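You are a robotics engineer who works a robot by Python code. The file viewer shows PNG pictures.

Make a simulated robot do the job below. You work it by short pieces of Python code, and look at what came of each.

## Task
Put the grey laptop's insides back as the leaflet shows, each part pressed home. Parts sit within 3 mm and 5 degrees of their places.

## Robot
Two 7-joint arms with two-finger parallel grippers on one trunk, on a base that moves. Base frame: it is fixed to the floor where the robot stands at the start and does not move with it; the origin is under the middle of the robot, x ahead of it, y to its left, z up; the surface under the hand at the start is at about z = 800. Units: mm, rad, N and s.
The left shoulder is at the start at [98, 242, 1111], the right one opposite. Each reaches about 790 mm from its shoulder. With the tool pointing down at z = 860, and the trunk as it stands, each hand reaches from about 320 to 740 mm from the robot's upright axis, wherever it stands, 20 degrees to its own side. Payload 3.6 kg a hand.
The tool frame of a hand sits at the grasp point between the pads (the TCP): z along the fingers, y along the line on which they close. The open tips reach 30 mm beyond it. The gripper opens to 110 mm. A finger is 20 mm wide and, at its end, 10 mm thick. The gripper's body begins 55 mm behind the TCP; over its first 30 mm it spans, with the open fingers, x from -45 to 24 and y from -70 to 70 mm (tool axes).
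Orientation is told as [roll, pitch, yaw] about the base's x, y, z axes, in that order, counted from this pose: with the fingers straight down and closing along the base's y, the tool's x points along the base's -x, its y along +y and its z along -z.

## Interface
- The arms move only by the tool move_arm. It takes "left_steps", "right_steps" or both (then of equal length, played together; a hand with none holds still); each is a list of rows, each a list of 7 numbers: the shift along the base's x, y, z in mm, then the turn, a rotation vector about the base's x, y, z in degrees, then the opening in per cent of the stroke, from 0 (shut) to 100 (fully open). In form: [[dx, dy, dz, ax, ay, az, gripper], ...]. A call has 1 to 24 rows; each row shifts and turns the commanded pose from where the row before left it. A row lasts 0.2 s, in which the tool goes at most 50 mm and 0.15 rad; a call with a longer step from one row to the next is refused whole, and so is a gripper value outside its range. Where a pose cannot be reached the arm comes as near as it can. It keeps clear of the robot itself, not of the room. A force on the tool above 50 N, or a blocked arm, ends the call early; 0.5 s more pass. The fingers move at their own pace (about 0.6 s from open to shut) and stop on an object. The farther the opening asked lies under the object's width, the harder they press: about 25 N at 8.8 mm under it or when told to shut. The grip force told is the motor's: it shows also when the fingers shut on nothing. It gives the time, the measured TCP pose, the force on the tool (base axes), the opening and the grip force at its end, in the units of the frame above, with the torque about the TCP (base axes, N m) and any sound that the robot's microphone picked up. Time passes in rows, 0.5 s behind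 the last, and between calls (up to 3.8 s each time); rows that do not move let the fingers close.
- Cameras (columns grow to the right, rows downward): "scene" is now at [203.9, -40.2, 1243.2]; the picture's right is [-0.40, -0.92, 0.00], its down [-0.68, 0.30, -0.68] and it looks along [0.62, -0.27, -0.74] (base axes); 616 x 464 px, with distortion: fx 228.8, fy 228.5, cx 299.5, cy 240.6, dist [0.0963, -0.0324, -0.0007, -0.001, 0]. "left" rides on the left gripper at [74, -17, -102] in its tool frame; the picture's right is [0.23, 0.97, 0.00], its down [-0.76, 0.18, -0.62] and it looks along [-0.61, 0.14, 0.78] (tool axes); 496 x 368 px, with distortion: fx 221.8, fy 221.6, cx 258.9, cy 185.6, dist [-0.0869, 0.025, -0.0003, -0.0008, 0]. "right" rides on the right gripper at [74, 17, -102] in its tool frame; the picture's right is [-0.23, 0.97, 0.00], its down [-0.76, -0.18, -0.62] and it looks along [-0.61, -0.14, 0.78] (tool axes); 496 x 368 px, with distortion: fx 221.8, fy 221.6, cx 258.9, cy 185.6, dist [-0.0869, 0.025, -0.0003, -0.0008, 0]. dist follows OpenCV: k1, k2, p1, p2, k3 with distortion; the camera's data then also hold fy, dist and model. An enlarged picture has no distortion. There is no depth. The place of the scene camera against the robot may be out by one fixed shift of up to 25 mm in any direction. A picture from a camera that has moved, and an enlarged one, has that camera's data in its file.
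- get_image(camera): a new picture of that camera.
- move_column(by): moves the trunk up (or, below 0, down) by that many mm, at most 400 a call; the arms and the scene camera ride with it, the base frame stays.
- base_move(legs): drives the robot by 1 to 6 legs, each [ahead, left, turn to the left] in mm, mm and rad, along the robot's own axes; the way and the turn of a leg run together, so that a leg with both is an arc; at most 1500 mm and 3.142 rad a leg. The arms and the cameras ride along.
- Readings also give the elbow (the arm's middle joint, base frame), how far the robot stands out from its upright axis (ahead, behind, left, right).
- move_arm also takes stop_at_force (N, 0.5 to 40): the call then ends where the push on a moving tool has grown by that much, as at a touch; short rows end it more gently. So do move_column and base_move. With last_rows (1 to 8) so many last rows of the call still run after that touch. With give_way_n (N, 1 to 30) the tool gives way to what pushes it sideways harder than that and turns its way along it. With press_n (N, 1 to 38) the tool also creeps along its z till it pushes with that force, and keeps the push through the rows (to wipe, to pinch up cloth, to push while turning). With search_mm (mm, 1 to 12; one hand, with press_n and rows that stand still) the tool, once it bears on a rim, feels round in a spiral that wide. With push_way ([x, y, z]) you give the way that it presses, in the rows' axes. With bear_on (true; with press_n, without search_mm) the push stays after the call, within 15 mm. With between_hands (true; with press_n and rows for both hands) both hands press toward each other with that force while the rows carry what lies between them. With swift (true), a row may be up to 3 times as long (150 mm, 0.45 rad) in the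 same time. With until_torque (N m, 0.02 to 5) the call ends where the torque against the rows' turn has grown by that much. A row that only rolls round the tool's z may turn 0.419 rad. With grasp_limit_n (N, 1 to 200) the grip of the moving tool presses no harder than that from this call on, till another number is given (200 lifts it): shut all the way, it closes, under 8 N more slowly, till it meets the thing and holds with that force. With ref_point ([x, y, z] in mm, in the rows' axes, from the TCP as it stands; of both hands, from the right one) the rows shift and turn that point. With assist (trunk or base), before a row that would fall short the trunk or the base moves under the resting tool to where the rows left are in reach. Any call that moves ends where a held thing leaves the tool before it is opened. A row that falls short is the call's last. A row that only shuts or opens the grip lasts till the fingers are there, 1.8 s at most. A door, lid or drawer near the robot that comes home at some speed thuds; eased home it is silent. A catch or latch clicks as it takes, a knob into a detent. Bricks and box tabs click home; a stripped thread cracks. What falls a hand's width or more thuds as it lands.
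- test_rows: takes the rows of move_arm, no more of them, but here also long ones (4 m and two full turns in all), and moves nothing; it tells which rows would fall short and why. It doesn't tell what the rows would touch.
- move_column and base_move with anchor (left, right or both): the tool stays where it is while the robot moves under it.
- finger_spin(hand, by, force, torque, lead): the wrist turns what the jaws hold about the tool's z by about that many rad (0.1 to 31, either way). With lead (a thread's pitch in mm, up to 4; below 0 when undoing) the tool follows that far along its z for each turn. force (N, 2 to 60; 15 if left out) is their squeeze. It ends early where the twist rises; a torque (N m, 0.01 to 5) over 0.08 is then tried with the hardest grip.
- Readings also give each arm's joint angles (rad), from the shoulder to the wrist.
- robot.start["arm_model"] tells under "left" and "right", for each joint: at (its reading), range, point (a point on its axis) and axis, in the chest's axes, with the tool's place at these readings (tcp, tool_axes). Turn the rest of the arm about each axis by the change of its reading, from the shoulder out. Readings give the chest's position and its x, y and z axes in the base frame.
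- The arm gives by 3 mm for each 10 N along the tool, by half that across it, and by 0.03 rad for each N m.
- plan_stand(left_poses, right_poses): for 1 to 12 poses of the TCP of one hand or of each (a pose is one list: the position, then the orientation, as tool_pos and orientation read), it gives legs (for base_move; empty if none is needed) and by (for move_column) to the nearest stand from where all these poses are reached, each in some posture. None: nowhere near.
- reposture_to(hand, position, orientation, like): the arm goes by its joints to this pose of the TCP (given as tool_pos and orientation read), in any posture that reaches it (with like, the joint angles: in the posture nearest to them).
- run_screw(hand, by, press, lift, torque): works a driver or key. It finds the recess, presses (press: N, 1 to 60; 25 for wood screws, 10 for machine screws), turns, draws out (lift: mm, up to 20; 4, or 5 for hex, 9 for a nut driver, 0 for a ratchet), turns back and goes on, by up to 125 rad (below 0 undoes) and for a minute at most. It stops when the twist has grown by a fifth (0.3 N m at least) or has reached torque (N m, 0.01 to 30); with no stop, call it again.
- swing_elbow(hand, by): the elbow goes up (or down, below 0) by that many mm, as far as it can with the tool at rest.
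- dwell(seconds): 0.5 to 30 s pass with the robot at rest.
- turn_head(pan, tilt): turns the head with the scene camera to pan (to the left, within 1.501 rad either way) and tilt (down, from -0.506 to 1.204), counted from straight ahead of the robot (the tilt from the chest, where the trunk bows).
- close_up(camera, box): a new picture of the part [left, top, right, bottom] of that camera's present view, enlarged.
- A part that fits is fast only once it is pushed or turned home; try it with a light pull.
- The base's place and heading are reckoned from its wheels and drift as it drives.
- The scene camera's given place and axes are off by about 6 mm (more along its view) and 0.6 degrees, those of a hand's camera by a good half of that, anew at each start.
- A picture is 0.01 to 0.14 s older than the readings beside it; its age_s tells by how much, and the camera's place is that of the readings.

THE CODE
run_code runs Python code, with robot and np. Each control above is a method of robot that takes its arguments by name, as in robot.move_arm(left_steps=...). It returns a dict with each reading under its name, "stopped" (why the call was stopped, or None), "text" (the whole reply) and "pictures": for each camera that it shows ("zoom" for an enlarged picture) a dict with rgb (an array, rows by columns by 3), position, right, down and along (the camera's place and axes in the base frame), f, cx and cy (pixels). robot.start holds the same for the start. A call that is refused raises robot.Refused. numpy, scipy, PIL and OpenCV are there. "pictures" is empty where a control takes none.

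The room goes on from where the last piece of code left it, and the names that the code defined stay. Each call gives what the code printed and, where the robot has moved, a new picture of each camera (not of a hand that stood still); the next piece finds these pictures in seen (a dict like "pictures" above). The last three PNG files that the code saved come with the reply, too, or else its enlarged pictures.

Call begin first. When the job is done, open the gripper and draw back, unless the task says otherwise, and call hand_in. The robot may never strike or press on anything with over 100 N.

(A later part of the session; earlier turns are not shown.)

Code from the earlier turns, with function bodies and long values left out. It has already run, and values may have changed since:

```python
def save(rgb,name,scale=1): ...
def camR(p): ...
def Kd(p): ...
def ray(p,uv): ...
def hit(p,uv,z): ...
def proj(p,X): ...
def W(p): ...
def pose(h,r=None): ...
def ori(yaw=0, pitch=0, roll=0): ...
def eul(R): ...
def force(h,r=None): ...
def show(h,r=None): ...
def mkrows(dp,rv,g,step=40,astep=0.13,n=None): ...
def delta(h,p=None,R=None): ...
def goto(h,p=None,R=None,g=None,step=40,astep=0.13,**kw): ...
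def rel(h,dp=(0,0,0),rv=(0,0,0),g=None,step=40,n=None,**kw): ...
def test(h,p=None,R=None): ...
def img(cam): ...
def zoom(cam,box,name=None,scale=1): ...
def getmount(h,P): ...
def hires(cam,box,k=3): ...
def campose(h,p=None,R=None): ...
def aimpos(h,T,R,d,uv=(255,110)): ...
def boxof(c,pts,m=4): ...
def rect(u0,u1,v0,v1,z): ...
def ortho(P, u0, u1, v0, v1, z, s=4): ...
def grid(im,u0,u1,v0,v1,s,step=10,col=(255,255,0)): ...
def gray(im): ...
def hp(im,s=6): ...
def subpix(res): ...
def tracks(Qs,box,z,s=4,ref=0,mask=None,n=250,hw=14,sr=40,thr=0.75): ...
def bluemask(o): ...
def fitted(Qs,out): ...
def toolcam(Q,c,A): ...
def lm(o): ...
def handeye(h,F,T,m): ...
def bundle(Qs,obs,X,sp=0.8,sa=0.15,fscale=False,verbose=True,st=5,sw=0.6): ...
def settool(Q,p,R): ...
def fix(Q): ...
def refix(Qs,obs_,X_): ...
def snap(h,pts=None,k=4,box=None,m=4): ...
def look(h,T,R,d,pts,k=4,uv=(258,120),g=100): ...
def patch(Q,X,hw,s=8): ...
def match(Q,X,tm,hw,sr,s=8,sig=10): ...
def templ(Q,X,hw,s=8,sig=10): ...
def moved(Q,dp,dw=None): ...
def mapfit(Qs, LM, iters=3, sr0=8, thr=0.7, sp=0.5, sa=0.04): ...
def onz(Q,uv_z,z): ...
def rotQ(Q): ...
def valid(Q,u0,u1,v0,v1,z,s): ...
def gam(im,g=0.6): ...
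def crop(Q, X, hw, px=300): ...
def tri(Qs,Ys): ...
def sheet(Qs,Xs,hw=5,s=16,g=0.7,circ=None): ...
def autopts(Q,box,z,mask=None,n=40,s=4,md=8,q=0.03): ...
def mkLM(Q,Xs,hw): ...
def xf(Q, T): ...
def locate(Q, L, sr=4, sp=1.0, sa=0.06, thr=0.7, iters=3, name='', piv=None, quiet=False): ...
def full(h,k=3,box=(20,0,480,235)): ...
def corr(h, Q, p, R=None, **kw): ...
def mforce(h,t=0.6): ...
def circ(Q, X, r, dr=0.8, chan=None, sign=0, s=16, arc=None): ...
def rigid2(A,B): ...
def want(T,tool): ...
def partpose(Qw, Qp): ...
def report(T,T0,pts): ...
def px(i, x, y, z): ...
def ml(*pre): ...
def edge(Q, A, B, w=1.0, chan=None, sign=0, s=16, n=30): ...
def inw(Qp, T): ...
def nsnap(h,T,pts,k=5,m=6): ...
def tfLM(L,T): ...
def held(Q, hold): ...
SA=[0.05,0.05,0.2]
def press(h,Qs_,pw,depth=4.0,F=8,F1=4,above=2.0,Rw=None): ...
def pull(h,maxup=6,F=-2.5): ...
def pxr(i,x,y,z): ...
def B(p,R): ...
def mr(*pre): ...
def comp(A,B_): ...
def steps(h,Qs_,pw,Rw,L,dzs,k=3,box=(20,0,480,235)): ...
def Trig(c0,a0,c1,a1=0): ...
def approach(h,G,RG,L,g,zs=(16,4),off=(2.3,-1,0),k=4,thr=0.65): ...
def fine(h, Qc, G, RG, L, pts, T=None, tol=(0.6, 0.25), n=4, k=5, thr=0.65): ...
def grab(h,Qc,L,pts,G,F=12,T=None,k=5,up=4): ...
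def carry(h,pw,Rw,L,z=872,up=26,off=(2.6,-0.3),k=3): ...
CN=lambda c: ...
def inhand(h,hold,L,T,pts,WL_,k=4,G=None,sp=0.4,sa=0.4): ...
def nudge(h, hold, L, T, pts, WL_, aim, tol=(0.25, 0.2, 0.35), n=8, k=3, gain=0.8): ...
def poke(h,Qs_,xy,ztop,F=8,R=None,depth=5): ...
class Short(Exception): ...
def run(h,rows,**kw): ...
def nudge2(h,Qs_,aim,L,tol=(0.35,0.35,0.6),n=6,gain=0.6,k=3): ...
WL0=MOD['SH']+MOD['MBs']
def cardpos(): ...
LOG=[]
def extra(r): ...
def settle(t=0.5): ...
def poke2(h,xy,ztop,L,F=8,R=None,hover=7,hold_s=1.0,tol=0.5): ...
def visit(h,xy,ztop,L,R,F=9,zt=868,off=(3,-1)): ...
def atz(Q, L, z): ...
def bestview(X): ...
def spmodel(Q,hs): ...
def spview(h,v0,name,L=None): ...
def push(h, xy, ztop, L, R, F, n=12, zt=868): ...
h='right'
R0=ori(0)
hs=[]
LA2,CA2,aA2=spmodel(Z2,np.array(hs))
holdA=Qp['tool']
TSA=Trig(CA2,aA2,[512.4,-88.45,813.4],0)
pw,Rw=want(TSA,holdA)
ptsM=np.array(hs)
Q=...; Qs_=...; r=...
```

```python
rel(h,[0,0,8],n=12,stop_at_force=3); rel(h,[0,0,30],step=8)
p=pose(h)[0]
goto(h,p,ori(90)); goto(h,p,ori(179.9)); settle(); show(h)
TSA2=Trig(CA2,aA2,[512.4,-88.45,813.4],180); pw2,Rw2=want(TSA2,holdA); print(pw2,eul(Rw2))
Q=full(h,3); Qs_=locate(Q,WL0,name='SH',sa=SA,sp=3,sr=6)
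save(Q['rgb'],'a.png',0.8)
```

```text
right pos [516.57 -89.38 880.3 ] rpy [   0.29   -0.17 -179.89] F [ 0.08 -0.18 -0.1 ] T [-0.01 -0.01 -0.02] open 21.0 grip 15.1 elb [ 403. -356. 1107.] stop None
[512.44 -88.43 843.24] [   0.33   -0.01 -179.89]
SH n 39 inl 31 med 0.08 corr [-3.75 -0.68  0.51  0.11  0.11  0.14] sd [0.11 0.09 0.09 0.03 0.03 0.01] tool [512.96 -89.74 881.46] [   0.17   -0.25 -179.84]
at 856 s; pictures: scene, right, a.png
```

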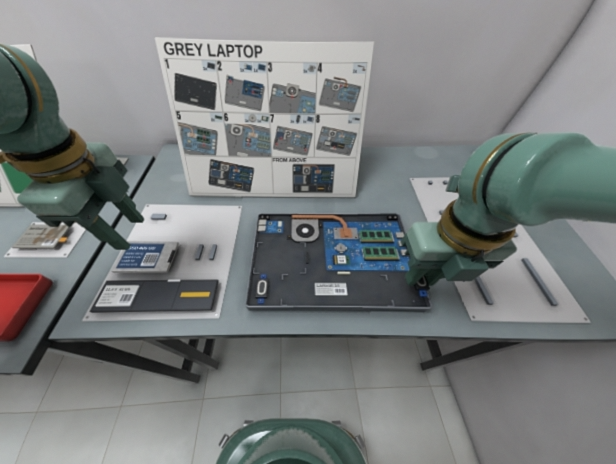

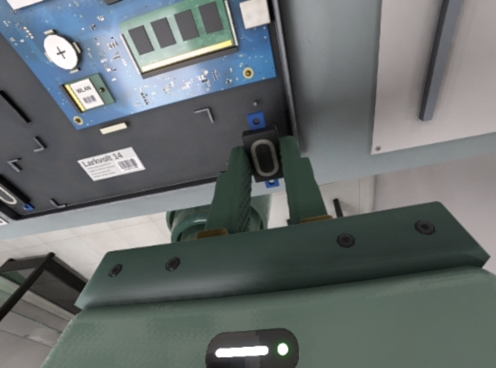

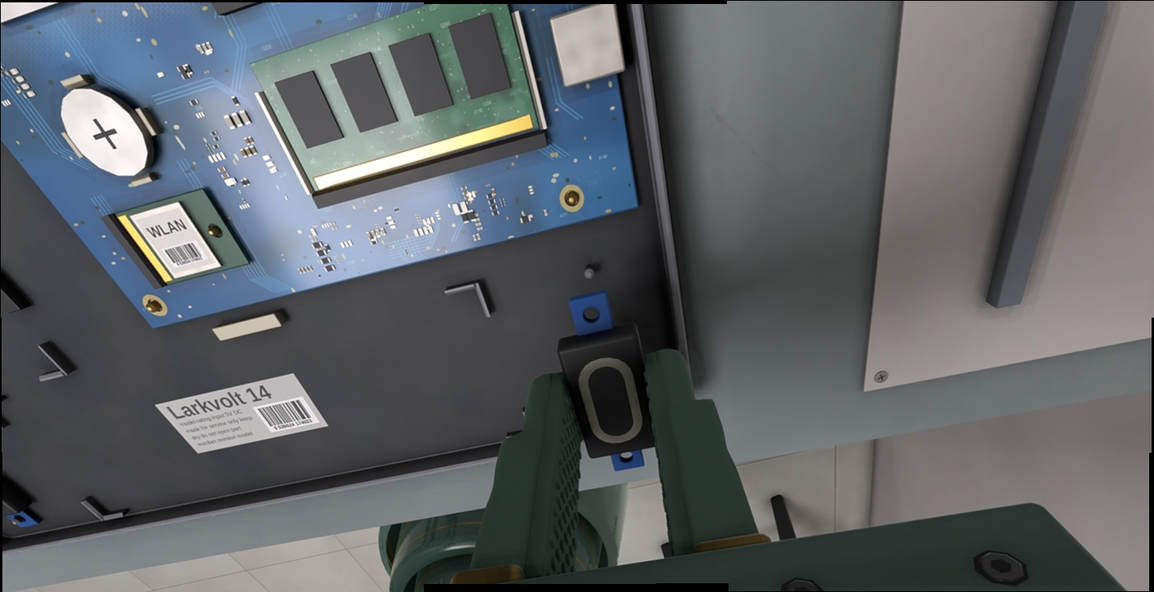

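```python
Q,Qs_=steps(h,Qs_,pw2,Rw2,WL0,(14,7))
Qs_=nudge2(h,Qs_,pw2+[0,0,7],WL0,tol=(0.4,0.4,0.8),n=4)
Q,Qs_,Qp,Tp=inhand(h,holdA,LA2,TSA2,ptsM,WL0)
e=np.array([Tp[0]@p+Tp[1]-(TSA2[0]@p+TSA2[1]) for p in ptsM]); assert np.abs(e[:,:2]).max()<0.8
r=corr(h,Qs_,pw2+[0,0,2.0],None,step=0.4,stop_at_force=3); print(mforce(h))
Q,Qs_,Qp,Tp=inhand(h,holdA,LA2,TSA2,ptsM,WL0)
if not r['stopped']:
    r=rel(h,[0,0,-6],n=20,stop_at_force=8); print(mforce(h)); show(h)
    Q,Qs_,Qp,Tp=inhand(h,holdA,LA2,TSA2,ptsM,WL0,sp=1.0)
save(Q['rgb'],'a.png',0.8)
```

```text
corr [ -0.52   1.3  -24.23] [-0.16 -0.24 -0.05]
SH n 37 inl 30 med 0.09 corr [-4.29 -0.7  -0.07  0.12  0.16  0.14] sd [0.1  0.09 0.1  0.03 0.04 0.01] tool [512.36 -88.36 857.39] [   0.11    0.29 -179.96]
   err [-0.08  0.07 14.16]
corr [ 0.08 -0.07 -7.16] [-0.22  0.3   0.07]
SH n 37 inl 30 med 0.08 corr [-3.19 -0.8   0.14  0.12  0.16  0.1 ] sd [0.1  0.08 0.09 0.03 0.03 0.01] tool [511.81 -88.44 850.63] [   0.09    0.27 -179.96]
   err [-0.63 -0.    7.39]
  to go [ 0.63  0.   -0.39]
  to go [0.14 0.   0.12]
SH n 35 inl 30 med 0.08 corr [-3.27 -0.82  0.15  0.12  0.15  0.09] sd [0.1  0.08 0.09 0.03 0.03 0.01] tool [512.29 -88.41 850.12] [   0.09    0.29 -179.97]
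part n 9 inl 8 med 0.09 corr [ 0.    0.14 -0.14  0.39  0.2   0.07] sd [0.15 0.04 0.26 0.32 0.2  0.08] tool [517.05  78.39 843.09] [ 0.72  0.19 -0.01]
  off [[0.01, 0.35, 6.99], [0.01, 0.22, 7.07]] rot [ 0.63 -0.1  -0.15]
corr [ 0.15 -0.02 -4.88] [0. 0. 0.]
[-0.08 -0.05 -0.47]
SH n 10 inl 7 med 0.21 corr [-4.83 -0.47  0.09  0.03  0.02  0.03] sd [0.13 0.13 0.19 0.05 0.05 0.07] tool [512.05 -88.17 845.14] [  0.21   0.4  179.93]
part n 8 inl 7 med 0.10 corr [-0.07  0.11 -0.    0.48  0.13  0.19] sd [0.15 0.04 0.25 0.31 0.18 0.08] tool [516.95  78.31 843.23] [0.81 0.12 0.12]
  off [[-0.24, 0.59, 1.79], [-0.24, 0.28, 2.02]] rot [ 0.6  -0.28 -0.37]
  >> 869.4 stopped in row 20 (right hand): the force on the tool changed by as much as was asked
[-1.12 -0.59  1.24]
right pos [515.55 -88.3  842.  ] rpy [  0.23   0.23 179.93] F [-1.41  0.47  0.7 ] T [-0.02 -0.03 -0.02] open 21.0 grip 14.4 elb [ 404. -350. 1084.] stop None
SH n 37 inl 28 med 0.08 corr [-3.3  -1.05  1.43  0.11  0.1   0.11] sd [0.09 0.08 0.08 0.03 0.03 0.01] tool [512.27 -88.14 842.7 ] [   0.16    0.2  -179.94]
part n 7 inl 7 med 0.06 corr [ 0.21  0.07 -0.56  0.4   0.33  0.13] sd [0.18 0.05 0.33 0.33 0.24 0.09] tool [517.33  78.31 842.68] [0.73 0.32 0.06]
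  off [[0.15, 0.52, 0.07], [0.15, 0.37, -0.03]] rot [ 0.58  0.12 -0.18]
at 870 s; pictures: scene, right, a.png
```

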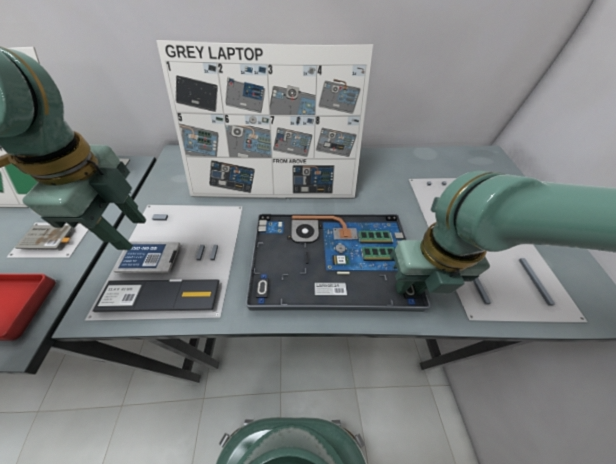

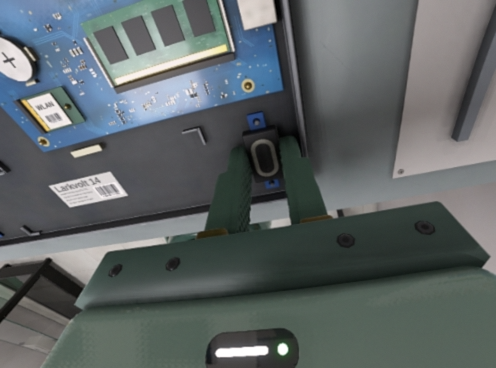

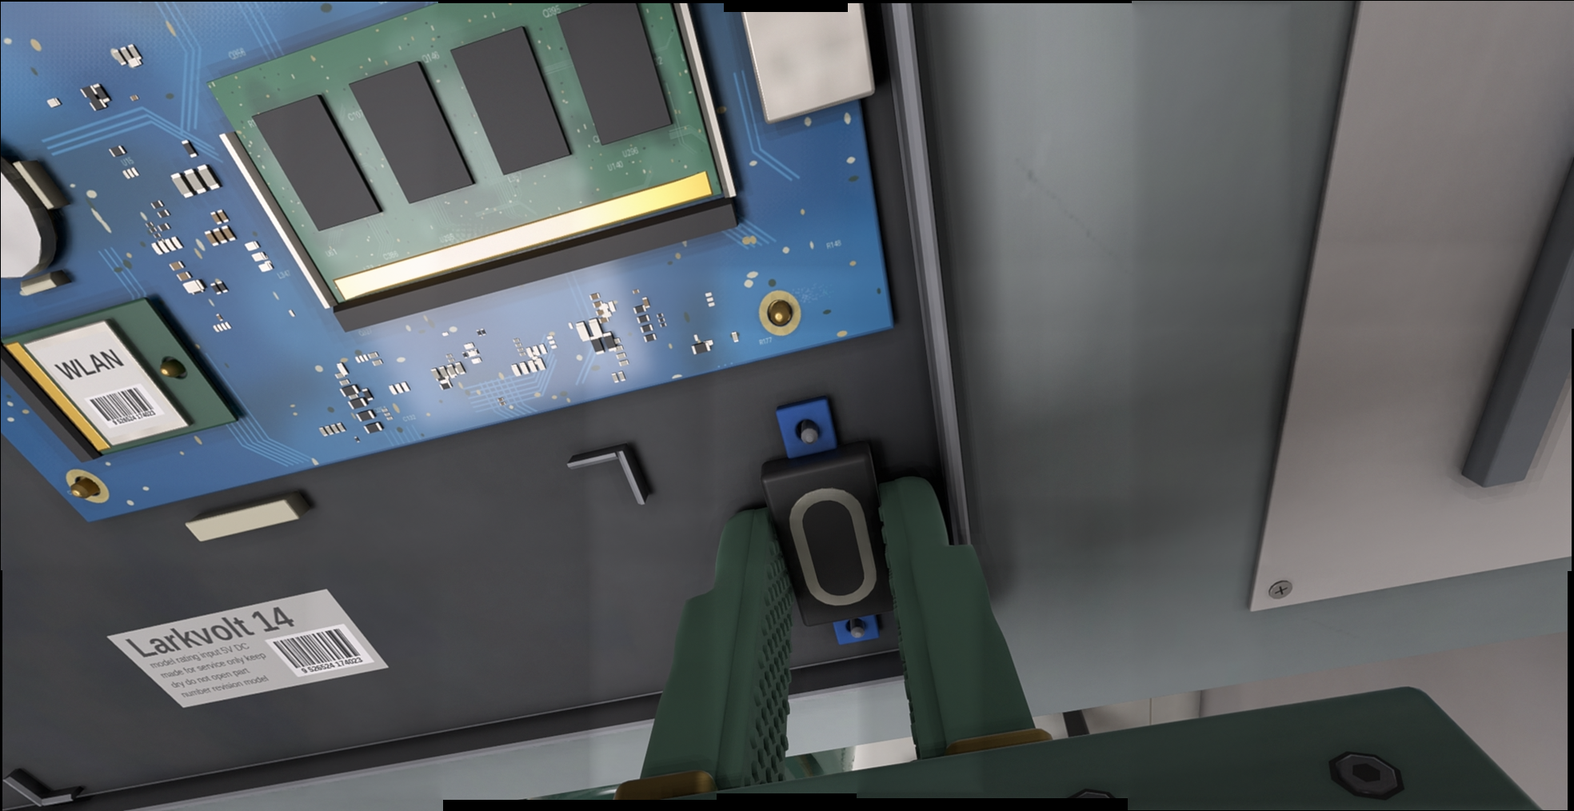

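```python
n0=len(LOG)
r=rel(h,[0,0,0],n=10,press_n=11); print(r[h+'_mean force'])
assert len(LOG)==n0
r=rel(h,[0,0,12],n=18); print(mforce(h))
Q,Qs_,Qp,Tp=inhand(h,holdA,LA2,TSA2,ptsM,WL0,sp=1.0)
rel(h,[0,0,30],step=8)
p=pose(h)[0]
goto(h,p,ori(90)); goto(h,p,ori(0)); settle(); show(h)
for p in ([515,186,870],[515,150,850],[515,110,843]):
    print(p); test('right',p,ori(0))
for p in ([515,55,843],[515,70,843]):
    print(p); test('left',p,ori(0))
```

```text
[-0.51, -1.19, 10.41]
[ 0.08 -0.14 -0.43]
SH n 37 inl 29 med 0.07 corr [-2.96 -1.09  1.01  0.09  0.09  0.06] sd [0.09 0.08 0.09 0.03 0.03 0.01] tool [512.31 -88.37 851.25] [   0.14    0.2  -179.95]
part n 9 inl 7 med 0.08 corr [ 0.16  0.1  -0.64  0.48  0.62  0.05] sd [0.18 0.05 0.33 0.33 0.24 0.08] tool [517.44  78.3  842.59] [ 0.81  0.61 -0.03]
  off [[0.15, 0.3, 8.83], [0.15, 0.22, 8.48]] rot [ 0.67  0.42 -0.1 ]
right pos [515.56 -89.06 880.6 ] rpy [0.17 0.06 0.25] F [ 0.19  0.3  -0.1 ] T [ 0.   -0.01  0.04] open 21.0 grip 14.5 elb [ 407. -342. 1156.] stop None
[515, 186, 870]
every row is in reach
[515, 150, 850]
every row is in reach
[515, 110, 843]
every row is in reach
[515, 55, 843]
every row is in reach
[515, 70, 843]
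every row is in reach
at 885 s; pictures: scene, right, 4495_zoom.png, 4496_zoom.png, 4497_zoom.png
```

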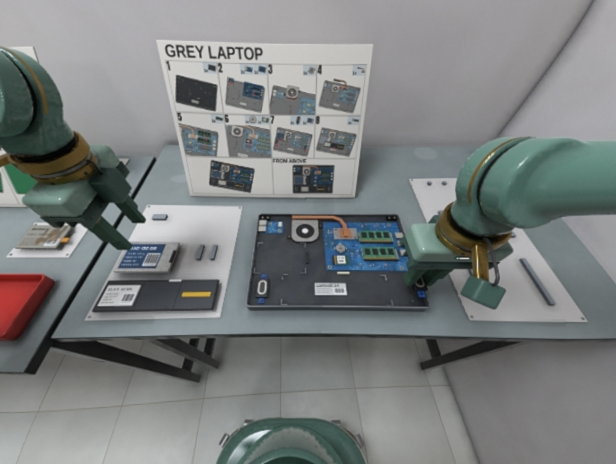

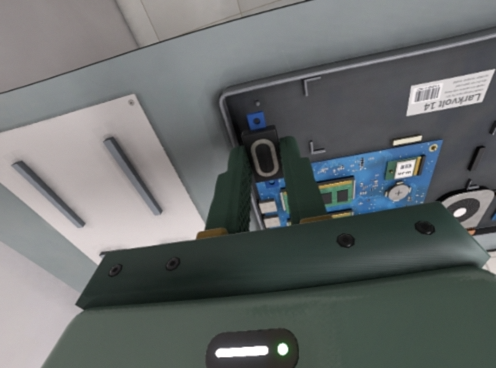

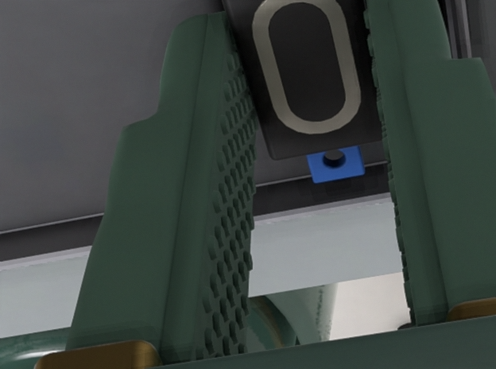

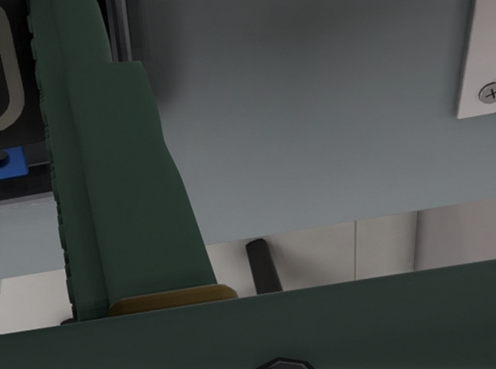

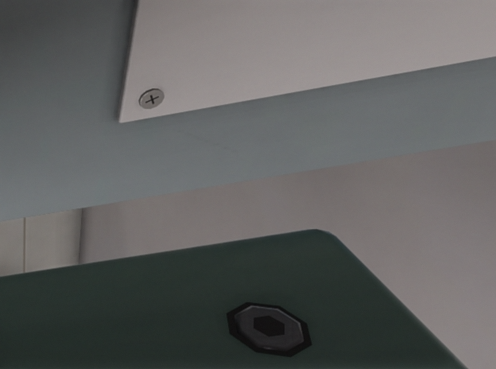

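```python
test('right',[515,186,842],ori(0))
goto('right',[550,-230,930],ori(0),step=25)
h='left'
goto(h,[560,300,930],ori(-45),g=23,step=30); goto(h,[516,187,900],R0,step=30); goto(h,[516,187,862],R0,step=10); settle(); show(h)
Z2=spview(h,186.6,'b.png')
Qs_=dict(Z2); Q=full(h,3); Qs_=locate(Q,WL0,name='SH',sa=SA,sp=3,sr=6)
G=np.array([512.4,186.6,843.8])
for dz in (9,):
    corr(h,Qs_,G+[0,0,dz],R0,step=3,stop_at_force=3); settle()
    Q=full(h,3); Qs_=locate(Q,WL0,name='SH',sa=SA,sp=3,sr=6)
Qs_=nudge2(h,Qs_,G+[0,0,9],WL0,tol=(0.8,0.5,0.9),n=4)
save(Q['rgb'],'a.png',0.8)
```

```text
every row is in reach
left pos [515.97 188.46 861.3 ] rpy [-0.06 -0.23  0.02] F [-0.07  0.41  0.5 ] T [ 0.    0.02 -0.01] open 25.3 grip 0.0 elb [ 513.  456. 1163.] stop None
SH n 29 inl 22 med 0.05 corr [-2.58 -1.59  0.53  0.02  0.05 -0.02] sd [0.12 0.1  0.13 0.04 0.03 0.02] tool [513.55 186.81 861.63] [-0.04 -0.1  -0.01]
SH n 27 inl 24 med 0.03 corr [-2.68 -1.51  0.39  0.   -0.   -0.02] sd [0.15 0.11 0.13 0.04 0.04 0.03] tool [513.55 186.85 861.56] [-0.06 -0.15 -0.01]
corr [-1.15 -0.25 -8.76] [0.06 0.15 0.01]
SH n 24 inl 21 med 0.05 corr [-2.39 -0.12 -0.22 -0.02  0.01 -0.04] sd [0.13 0.11 0.14 0.04 0.04 0.03] tool [511.74 185.94 852.68] [-0.06 -0.21 -0.02]
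  to go [0.66 0.66 0.12]
  to go [ 0.14 -0.24  0.6 ]
at 895 s; pictures: scene, right, left, b.png, a.png
```

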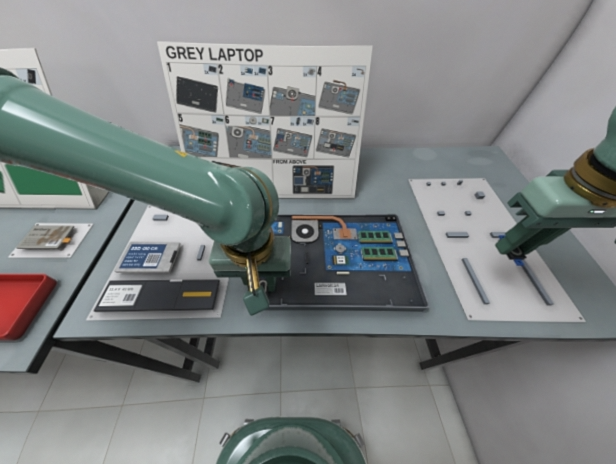

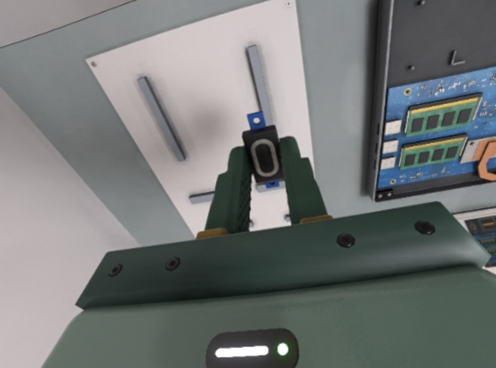

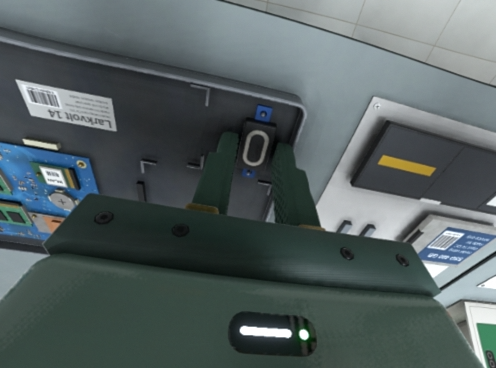

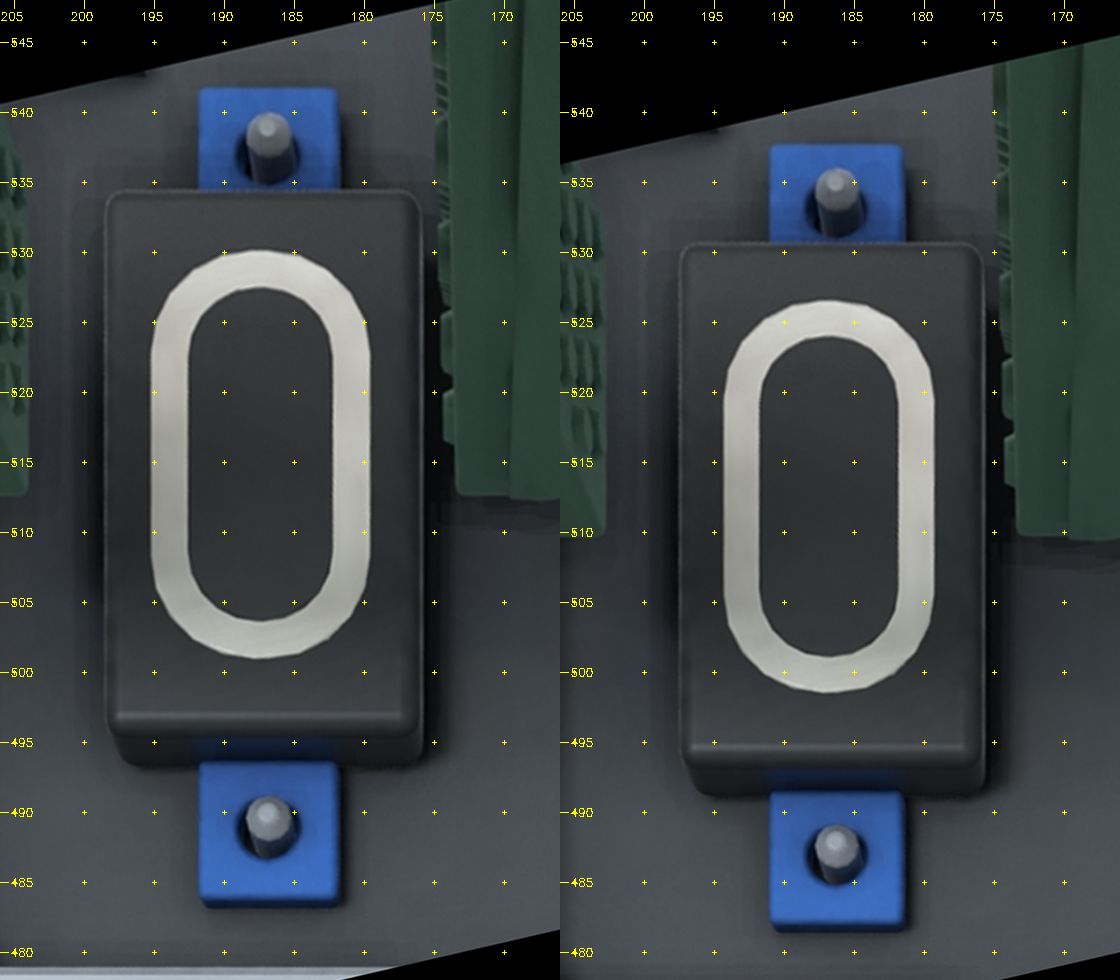

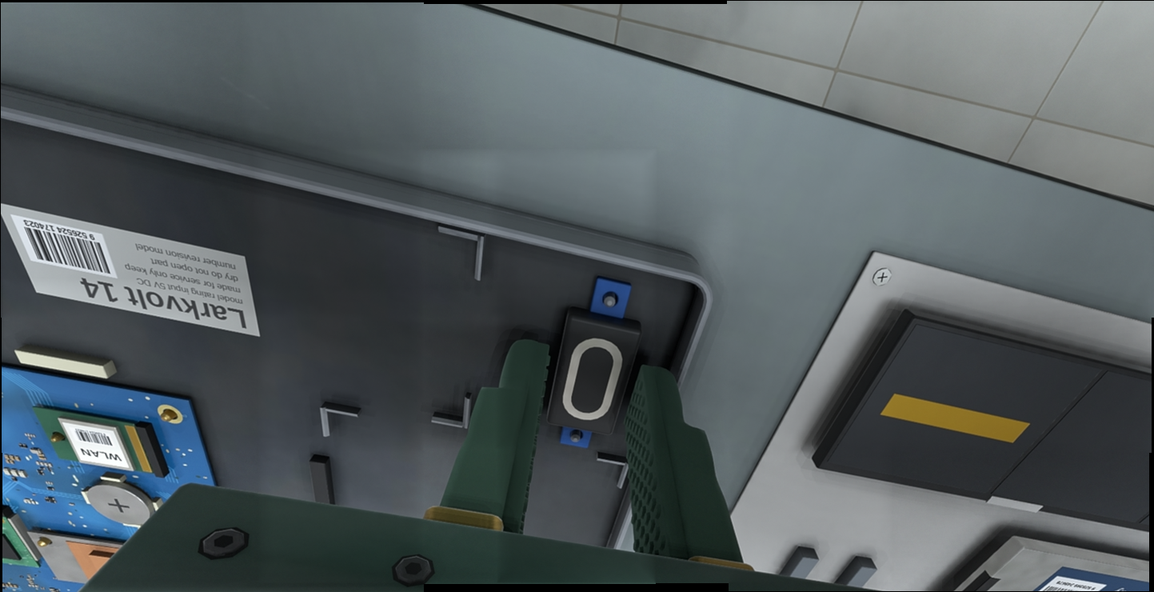

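```python
r=corr(h,Qs_,G+[0,0.1,0],None,step=0.6,stop_at_force=2); print(mforce(h))
Q=full(h,3); Qs_=locate(Q,WL0,name='SH',sa=SA,sp=3,sr=6)
assert not r['stopped']
r=rel(h,g=0,n=8,grasp_limit_n=12); print(mforce(h)); show(h)
Q=full(h,4); Qm=locate(Q,WL0,name='SH',sr=5,sp=3,sa=SA)
LB2,CB2,aB2=spmodel(Z2,np.array([[536.5,186.85,813.4],[488.4,186.85,813.4]])); LB2=LB2[2:]
Qp=locate(Qm,LB2,name='closed',sr=3,sp=[1,1,0.05],sa=[0.02,0.02,1],thr=0.6,piv=G-[0,0,30]); holdB=Qp['tool']
r=rel(h,[0,0,3],n=12,stop_at_force=2); print(mforce(h,1.0)); show(h)
Q=full(h,4); Qm=locate(Q,WL0,name='SH',sr=5,sp=3,sa=SA); Qp=locate(held(Q,holdB),LB2,name='lifted',thr=0.6,sp=1.5,sa=0.3,sr=3,piv=G-[0,0,30])
save(Q['rgb'],'a.png',0.8)
```

```text
corr [ 0.14 -0.14 -8.4 ] [0. 0. 0.]
[0.39 0.22 0.16]
SH n 19 inl 18 med 0.03 corr [-2.04  0.12  0.67 -0.03  0.   -0.03] sd [0.1  0.11 0.15 0.04 0.03 0.02] tool [512.55 186.9  843.78] [-0.06 -0.22 -0.03]
[ 0.14 -0.07  1.5 ]
left pos [516.1 187.2 844.9] rpy [-0.06 -0.23  0.02] F [0.42 0.29 1.  ] T [ 0.01 -0.01  0.05] open 21.1 grip 12.5 elb [ 517.  450. 1149.] stop None
SH n 19 inl 18 med 0.03 corr [-3.73 -0.68 -0.33 -0.01  0.03 -0.05] sd [0.1  0.12 0.18 0.04 0.03 0.02] tool [512.08 186.43 843.53] [-0.05 -0.22 -0.04]
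closed n 7 inl 7 med 0.02 corr [ 0.39  0.58 -0.   -0.    0.   -0.01] sd [0.04 0.03 0.05 0.02 0.02 0.08] tool [512.48 187.01 843.53] [-0.05 -0.22 -0.05]
[ 0.32 -0.09 -0.03]
left pos [515.39 186.34 845.3 ] rpy [-0.06 -0.11  0.02] F [ 0.02  0.45 -0.2 ] T [ 0.02 -0.01  0.05] open 21.1 grip 11.9 elb [ 518.  453. 1152.] stop None
SH n 20 inl 18 med 0.03 corr [-2.96 -0.17 -0.2  -0.02 -0.02 -0.06] sd [0.11 0.12 0.18 0.04 0.03 0.02] tool [512.68 186.73 845.54] [-0.04 -0.14 -0.05]
lifted n 7 inl 7 med 0.02 corr [ 0.16  0.02 -0.25 -0.04  0.07 -0.06] sd [0.18 0.05 0.3  0.25 0.19 0.08] tool [512.67 187.06 843.28] [-0.09 -0.15 -0.1 ]
at 905 s; pictures: scene, left, a.png
```

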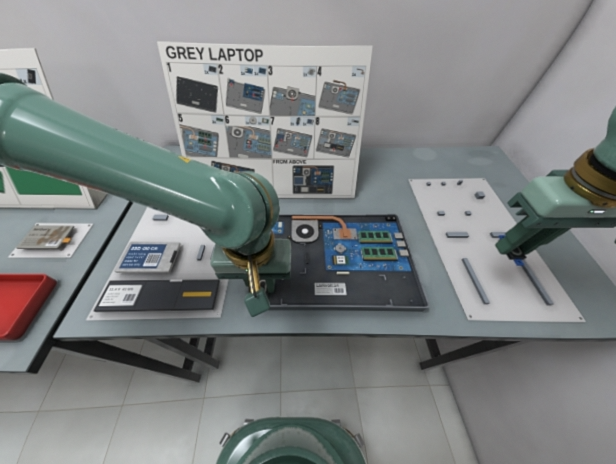

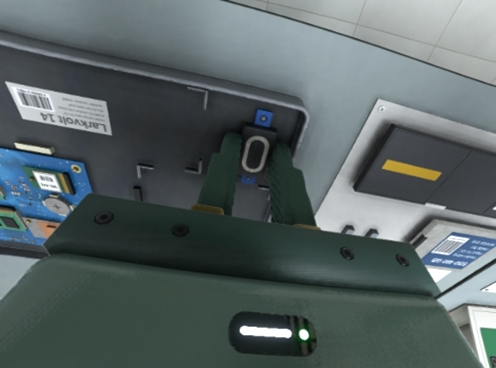

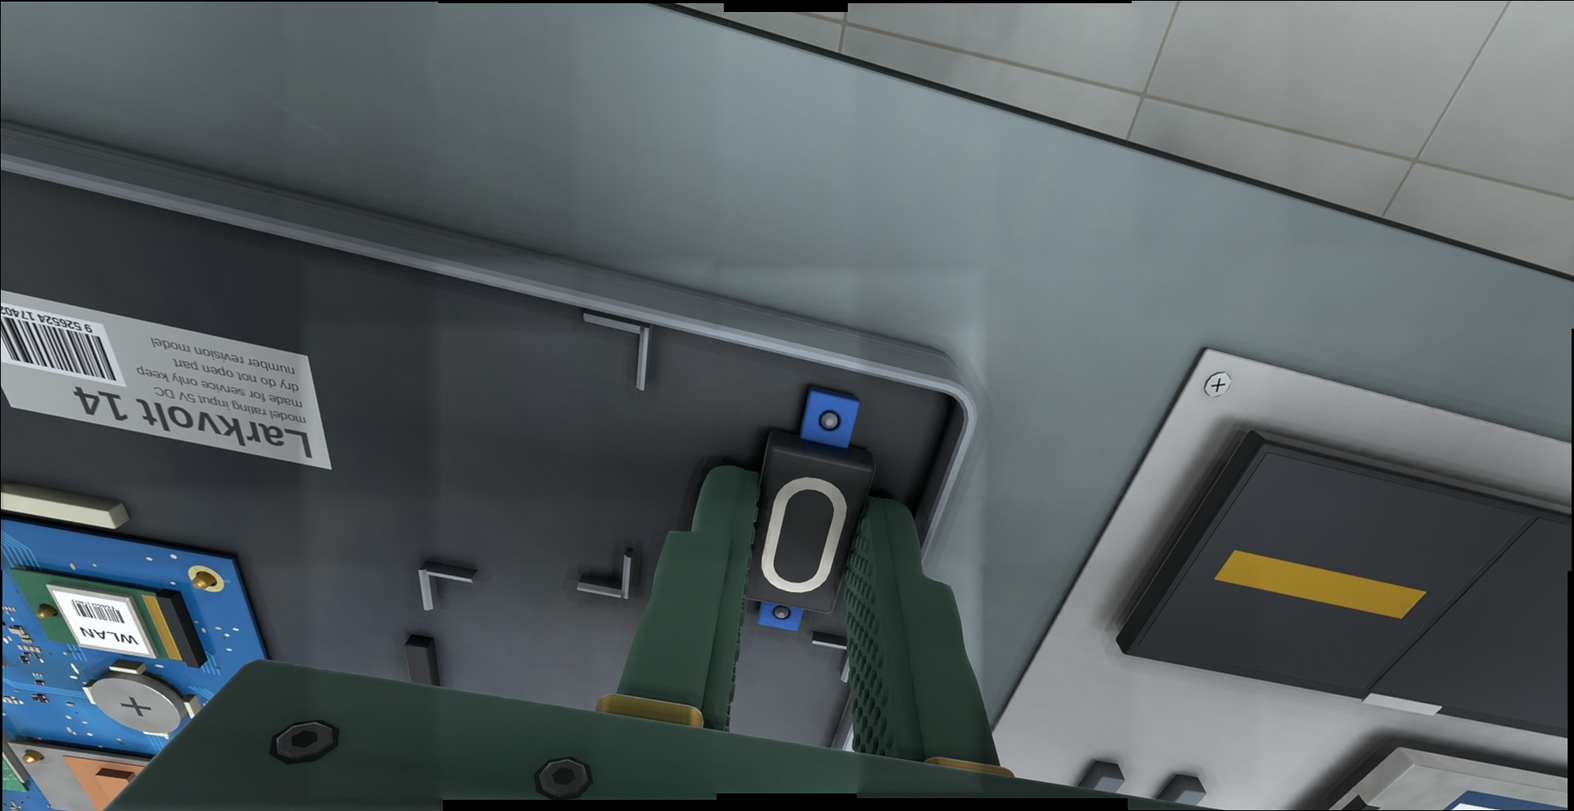

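```python
rel(h,[0,0,6],n=12,stop_at_force=3)
TBb=Trig(CB2,aB2,[518,78,813.4],0); pw,Rw=want(TBb,holdB); print(pw,eul(Rw))
Q,Qs_=carry(h,pw,Rw,WL0,z=868,up=16,off=(3,0))
Q,Qs_=steps(h,Qs_,pw,Rw,WL0,(8,2.5))
r=rel(h,[0,0,-(Qs_['tool'][0][2]-pw[2])-0.8],n=10,stop_at_force=2); print(mforce(h)); show(h)
Q=full(h,3); Qs_=locate(Q,WL0,name='SH',sa=SA,sp=3,sr=6)
assert Qs_['tool'][0][2]<pw[2]+0.7
rel(h,g=27,n=5); rel(h,[0,0,16],n=8); settle(); show(h)
Q=full(h,3); save(Q['rgb'],'a.png',0.8)
rel(h,[0,0,40],step=10); goto(h,[560,300,930],ori(-45),step=30); goto(h,[590,440,930],ori(-90),step=30); show(h)
```

```text
[518.03  78.16 843.53] [-0.05 -0.22 -0.05]
left pos [519.71  78.67 867.1 ] rpy [-0.11 -0.17  0.02] F [0.63 0.06 1.  ] T [ 0.    0.   -0.03] open 21.1 grip 12.3 elb [ 520.  350. 1159.] stop None
SH n 32 inl 21 med 0.13 corr [-3.46  0.44 -0.19  0.05  0.08 -0.  ] sd [0.1  0.08 0.07 0.02 0.03 0.01] tool [516.47  78.57 867.05] [ 0.   -0.12 -0.04]
corr [  1.56  -0.41 -15.52] [-0.06 -0.11 -0.01]
SH n 25 inl 18 med 0.11 corr [-3.21 -0.01 -0.13  0.06  0.08 -0.09] sd [0.1  0.09 0.07 0.02 0.04 0.02] tool [518.01  77.51 852.35] [ 0.03 -0.08 -0.05]
   err [-0.02 -0.66  8.82]
corr [ 0.02  0.66 -6.32] [-0.09 -0.14  0.  ]
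SH n 24 inl 17 med 0.11 corr [-2.98 -0.69  0.51 -0.    0.07 -0.04] sd [0.09 0.08 0.07 0.02 0.04 0.02] tool [518.45  78.61 846.16] [ 0.05 -0.09 -0.04]
   err [0.43 0.45 2.63]
[-0.26  0.33  0.71]
left pos [522.86  78.98 844.  ] rpy [-0.11 -0.17  0.02] F [ 0.25 -0.32  0.9 ] T [-0.    0.03  0.01] open 21.1 grip 11.9 elb [ 525.  346. 1145.] stop None
SH n 21 inl 17 med 0.11 corr [-3.25  0.61 -0.31  0.07  0.06 -0.08] sd [0.09 0.09 0.08 0.02 0.04 0.02] tool [518.9   78.81 843.67] [ 0.04 -0.1  -0.05]
left pos [521.91  78.88 858.4 ] rpy [-0.11 -0.4   0.02] F [-0.21 -0.75  0.7 ] T [-0.01 -0.   -0.01] open 29.3 grip 0.1 elb [ 522.  348. 1156.] stop None
left pos [590.7  440.77 931.1 ] rpy [ -0.23  -0.29 -89.81] F [ 0.46  0.2  -0.4 ] T [ 0.02 -0.   -0.03] open 29.3 grip 0.1 elb [ 381.  644. 1121.] stop None
at 927 s; pictures: scene, left, a.png
```

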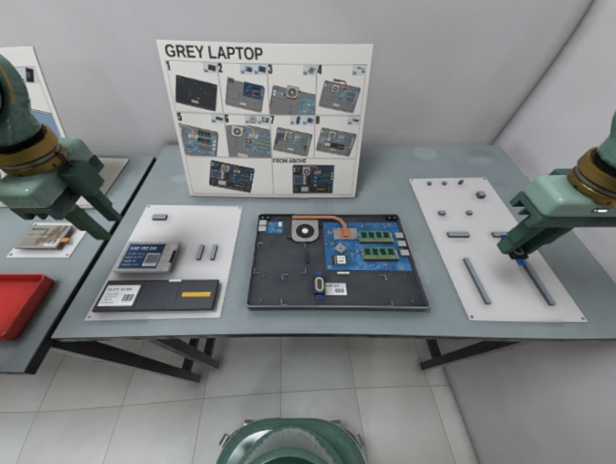

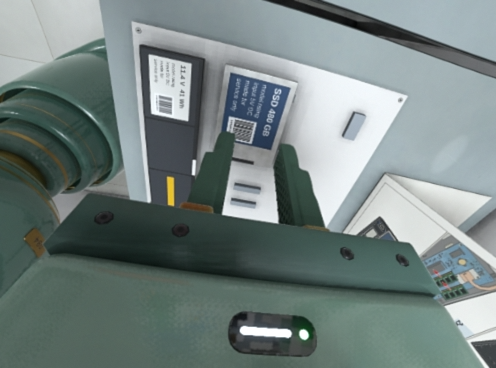

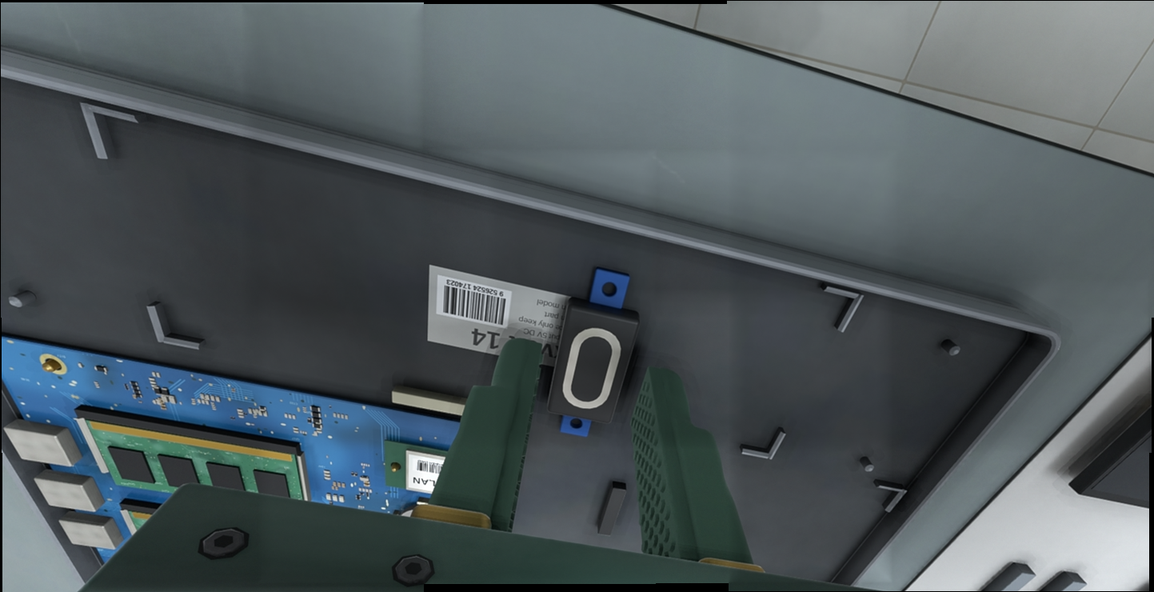

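```python
h='right'
Q=full(h,4); Qp=locate(held(Q,holdA),LA2,name='in hand',thr=0.6,sp=0.5,sa=0.3,sr=3,piv=holdA[0]-[0,0,30])
TSL=Trig(CA2,aA2,[512.45,186.6,813.4],0); pw,Rw=want(TSL,holdA); print(pw,eul(Rw))
goto(h,[520,0,900],R0,step=25); goto(h,[pw[0]+3,pw[1],872],Rw,step=20); settle(); show(h)
Q=full(h,3); Qs_=locate(Q,WL0,name='SH',sa=SA,sp=3,sr=6)
Q,Qs_=steps(h,Qs_,pw,Rw,WL0,(13,7))
Qs_=nudge2(h,Qs_,pw+[0,0,7],WL0,tol=(0.4,0.4,0.8),n=5)
Q,Qs_,Qp,Tp=inhand(h,holdA,LA2,TSL,ptsM,WL0)
save(Q['rgb'],'a.png',0.8)
```

```text
in hand n 4 inl 3 med 0.05 corr [ 0.06 -0.02 -0.28  0.    0.15  0.01] sd [0.24 0.07 0.38 0.3  0.27 0.21] tool [517.09  78.43 842.95] [ 0.33  0.14 -0.07]
[512.41 186.58 843.24] [ 0.33 -0.01  0.11]
right pos [515.11 186.22 872.3 ] rpy [0.34 0.11 0.31] F [ 0.14  0.17 -0.5 ] T [-0.01  0.01 -0.02] open 21.0 grip 15.0 elb [ 520.  -85. 1166.] stop None
SH n 22 inl 17 med 0.10 corr [-2.67 -0.5  -0.01 -0.1  -0.02  0.18] sd [0.13 0.07 0.15 0.02 0.04 0.02] tool [512.32 185.84 871.77] [0.25 0.09 0.47]
corr [  0.09   0.75 -15.54] [ 0.08 -0.1  -0.36]
SH n 12 inl 10 med 0.05 corr [-3.12 -1.14  0.31 -0.01  0.01  0.22] sd [0.26 0.24 0.23 0.05 0.05 0.07] tool [513.43 187.09 856.46] [ 0.31  0.17 -0.03]
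   err [ 1.02  0.51 13.22]
corr [-1.02 -0.51 -6.22] [ 0.02 -0.18  0.14]
SH n 12 inl 11 med 0.08 corr [-3.2  -2.06  0.79 -0.03  0.02  0.16] sd [0.21 0.18 0.2  0.05 0.04 0.05] tool [511.76 186.75 850.41] [ 0.24 -0.36 -0.01]
   err [-0.65  0.17  7.17]
  to go [ 0.65 -0.17 -0.17]
  to go [ 0.09 -0.4  -0.67]
  to go [ 0.25 -0.2   0.14]
SH n 12 inl 11 med 0.07 corr [-2.9  -1.9   0.37 -0.02  0.02  0.14] sd [0.23 0.19 0.2  0.05 0.04 0.06] tool [512.19 186.66 850.  ] [ 0.2  -0.32 -0.01]
part n 9 inl 8 med 0.03 corr [ 0.09 -0.03 -0.45  0.03  0.57  0.03] sd [0.13 0.04 0.22 0.32 0.22 0.09] tool [517.33  78.41 842.79] [ 0.36  0.56 -0.04]
  off [[-0.17, -0.03, 7.58], [-0.16, 0.1, 6.84]] rot [-0.16 -0.88 -0.16]
at 939 s; pictures: scene, right, a.png
```

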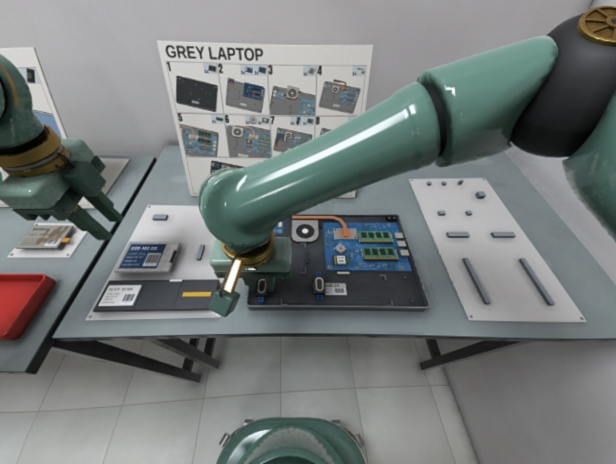

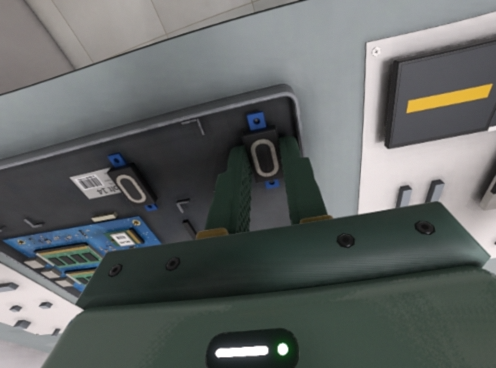

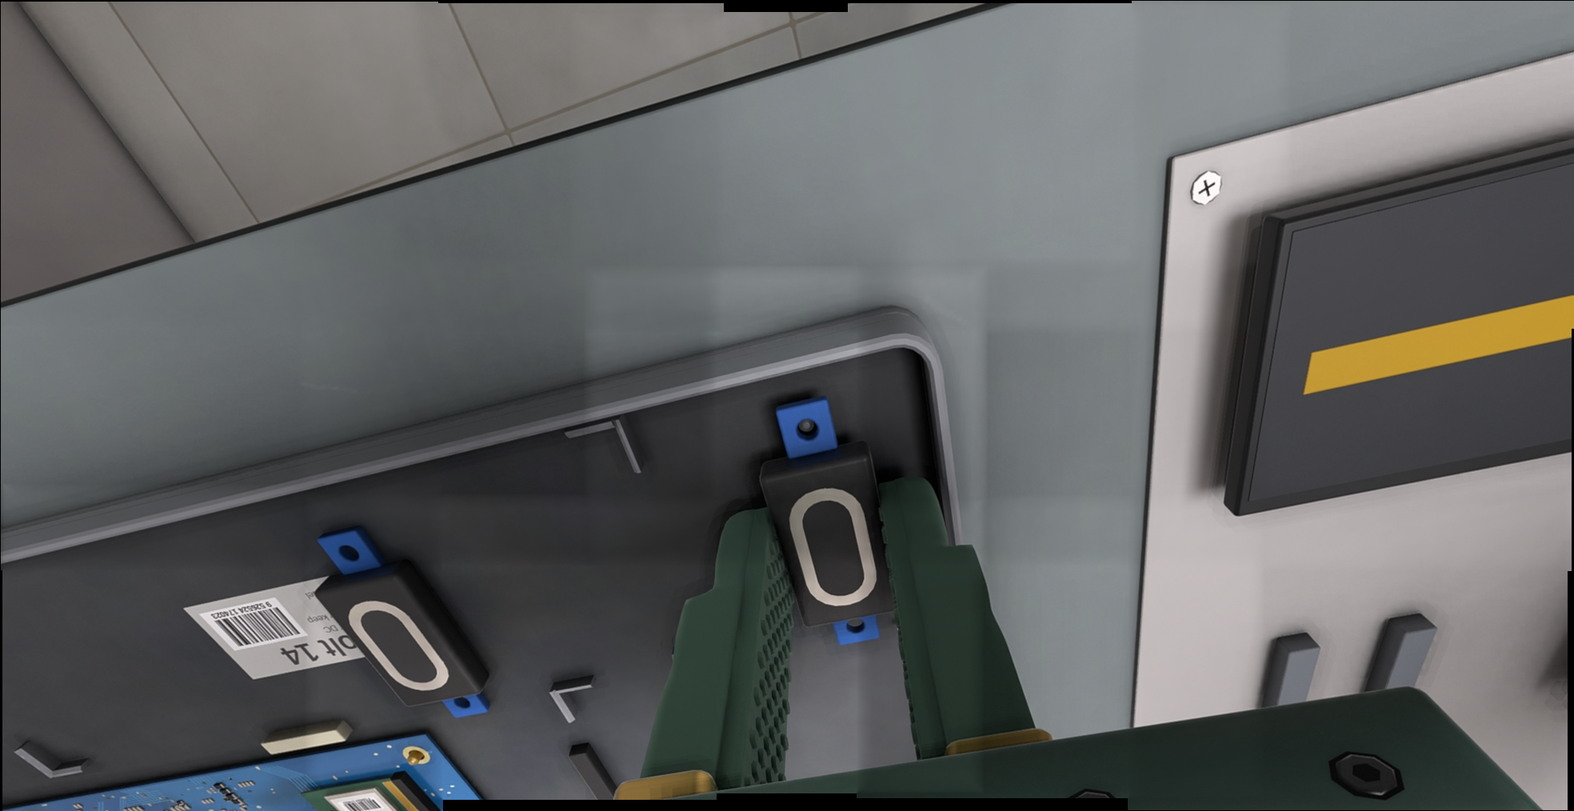

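```python
r=corr(h,Qs_,pw+[0,0,2.0],None,step=0.4,stop_at_force=3); print(mforce(h))
Q,Qs_,Qp,Tp=inhand(h,holdA,LA2,TSL,ptsM,WL0)
if not r['stopped']:
    r=rel(h,[0,0,-6],n=20,stop_at_force=8); print(mforce(h)); show(h)
    Q,Qs_,Qp,Tp=inhand(h,holdA,LA2,TSL,ptsM,WL0,sp=1.0)
save(Q['rgb'],'a.png',0.8)
```

```text
corr [ 0.23 -0.07 -4.76] [0. 0. 0.]
[ 0.42  0.16 -0.06]
SH n 11 inl 10 med 0.05 corr [-3.32 -0.82  1.18 -0.02  0.02  0.16] sd [0.24 0.18 0.2  0.05 0.05 0.06] tool [512.13 186.5  844.96] [ 0.2  -0.32  0.02]
part n 7 inl 7 med 0.04 corr [ 0.11 -0.01 -0.49  0.16  0.62  0.02] sd [0.13 0.04 0.22 0.31 0.21 0.08] tool [517.38  78.36 842.74] [ 0.49  0.61 -0.06]
  off [[-0.25, -0.19, 2.61], [-0.24, -0.1, 1.82]] rot [-0.29 -0.93 -0.11]
  >> 945.6 stopped in row 16 (right hand): the force on the tool changed by as much as was asked
[-0.35 -0.44  2.26]
right pos [516.61 188.75 842.  ] rpy [ 0.23 -0.29 -0.15] F [-0.22  0.01  0.6 ] T [0.   0.07 0.  ] open 21.0 grip 15.3 elb [ 517.  -78. 1146.] stop None
SH n 10 inl 10 med 0.06 corr [-3.87 -1.74  1.24 -0.02  0.01  0.2 ] sd [0.21 0.16 0.21 0.05 0.05 0.05] tool [512.58 186.47 842.88] [ 0.22 -0.24  0.02]
part n 7 inl 7 med 0.02 corr [-0.14  0.04 -0.17  0.14  0.25  0.04] sd [0.16 0.04 0.27 0.29 0.19 0.07] tool [516.94  78.42 843.07] [ 0.47  0.23 -0.04]
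  off [[0.42, -0.26, 0.02], [0.42, -0.16, -0.38]] rot [-0.25 -0.47 -0.12]
at 946 s; pictures: scene, right, a.png
```

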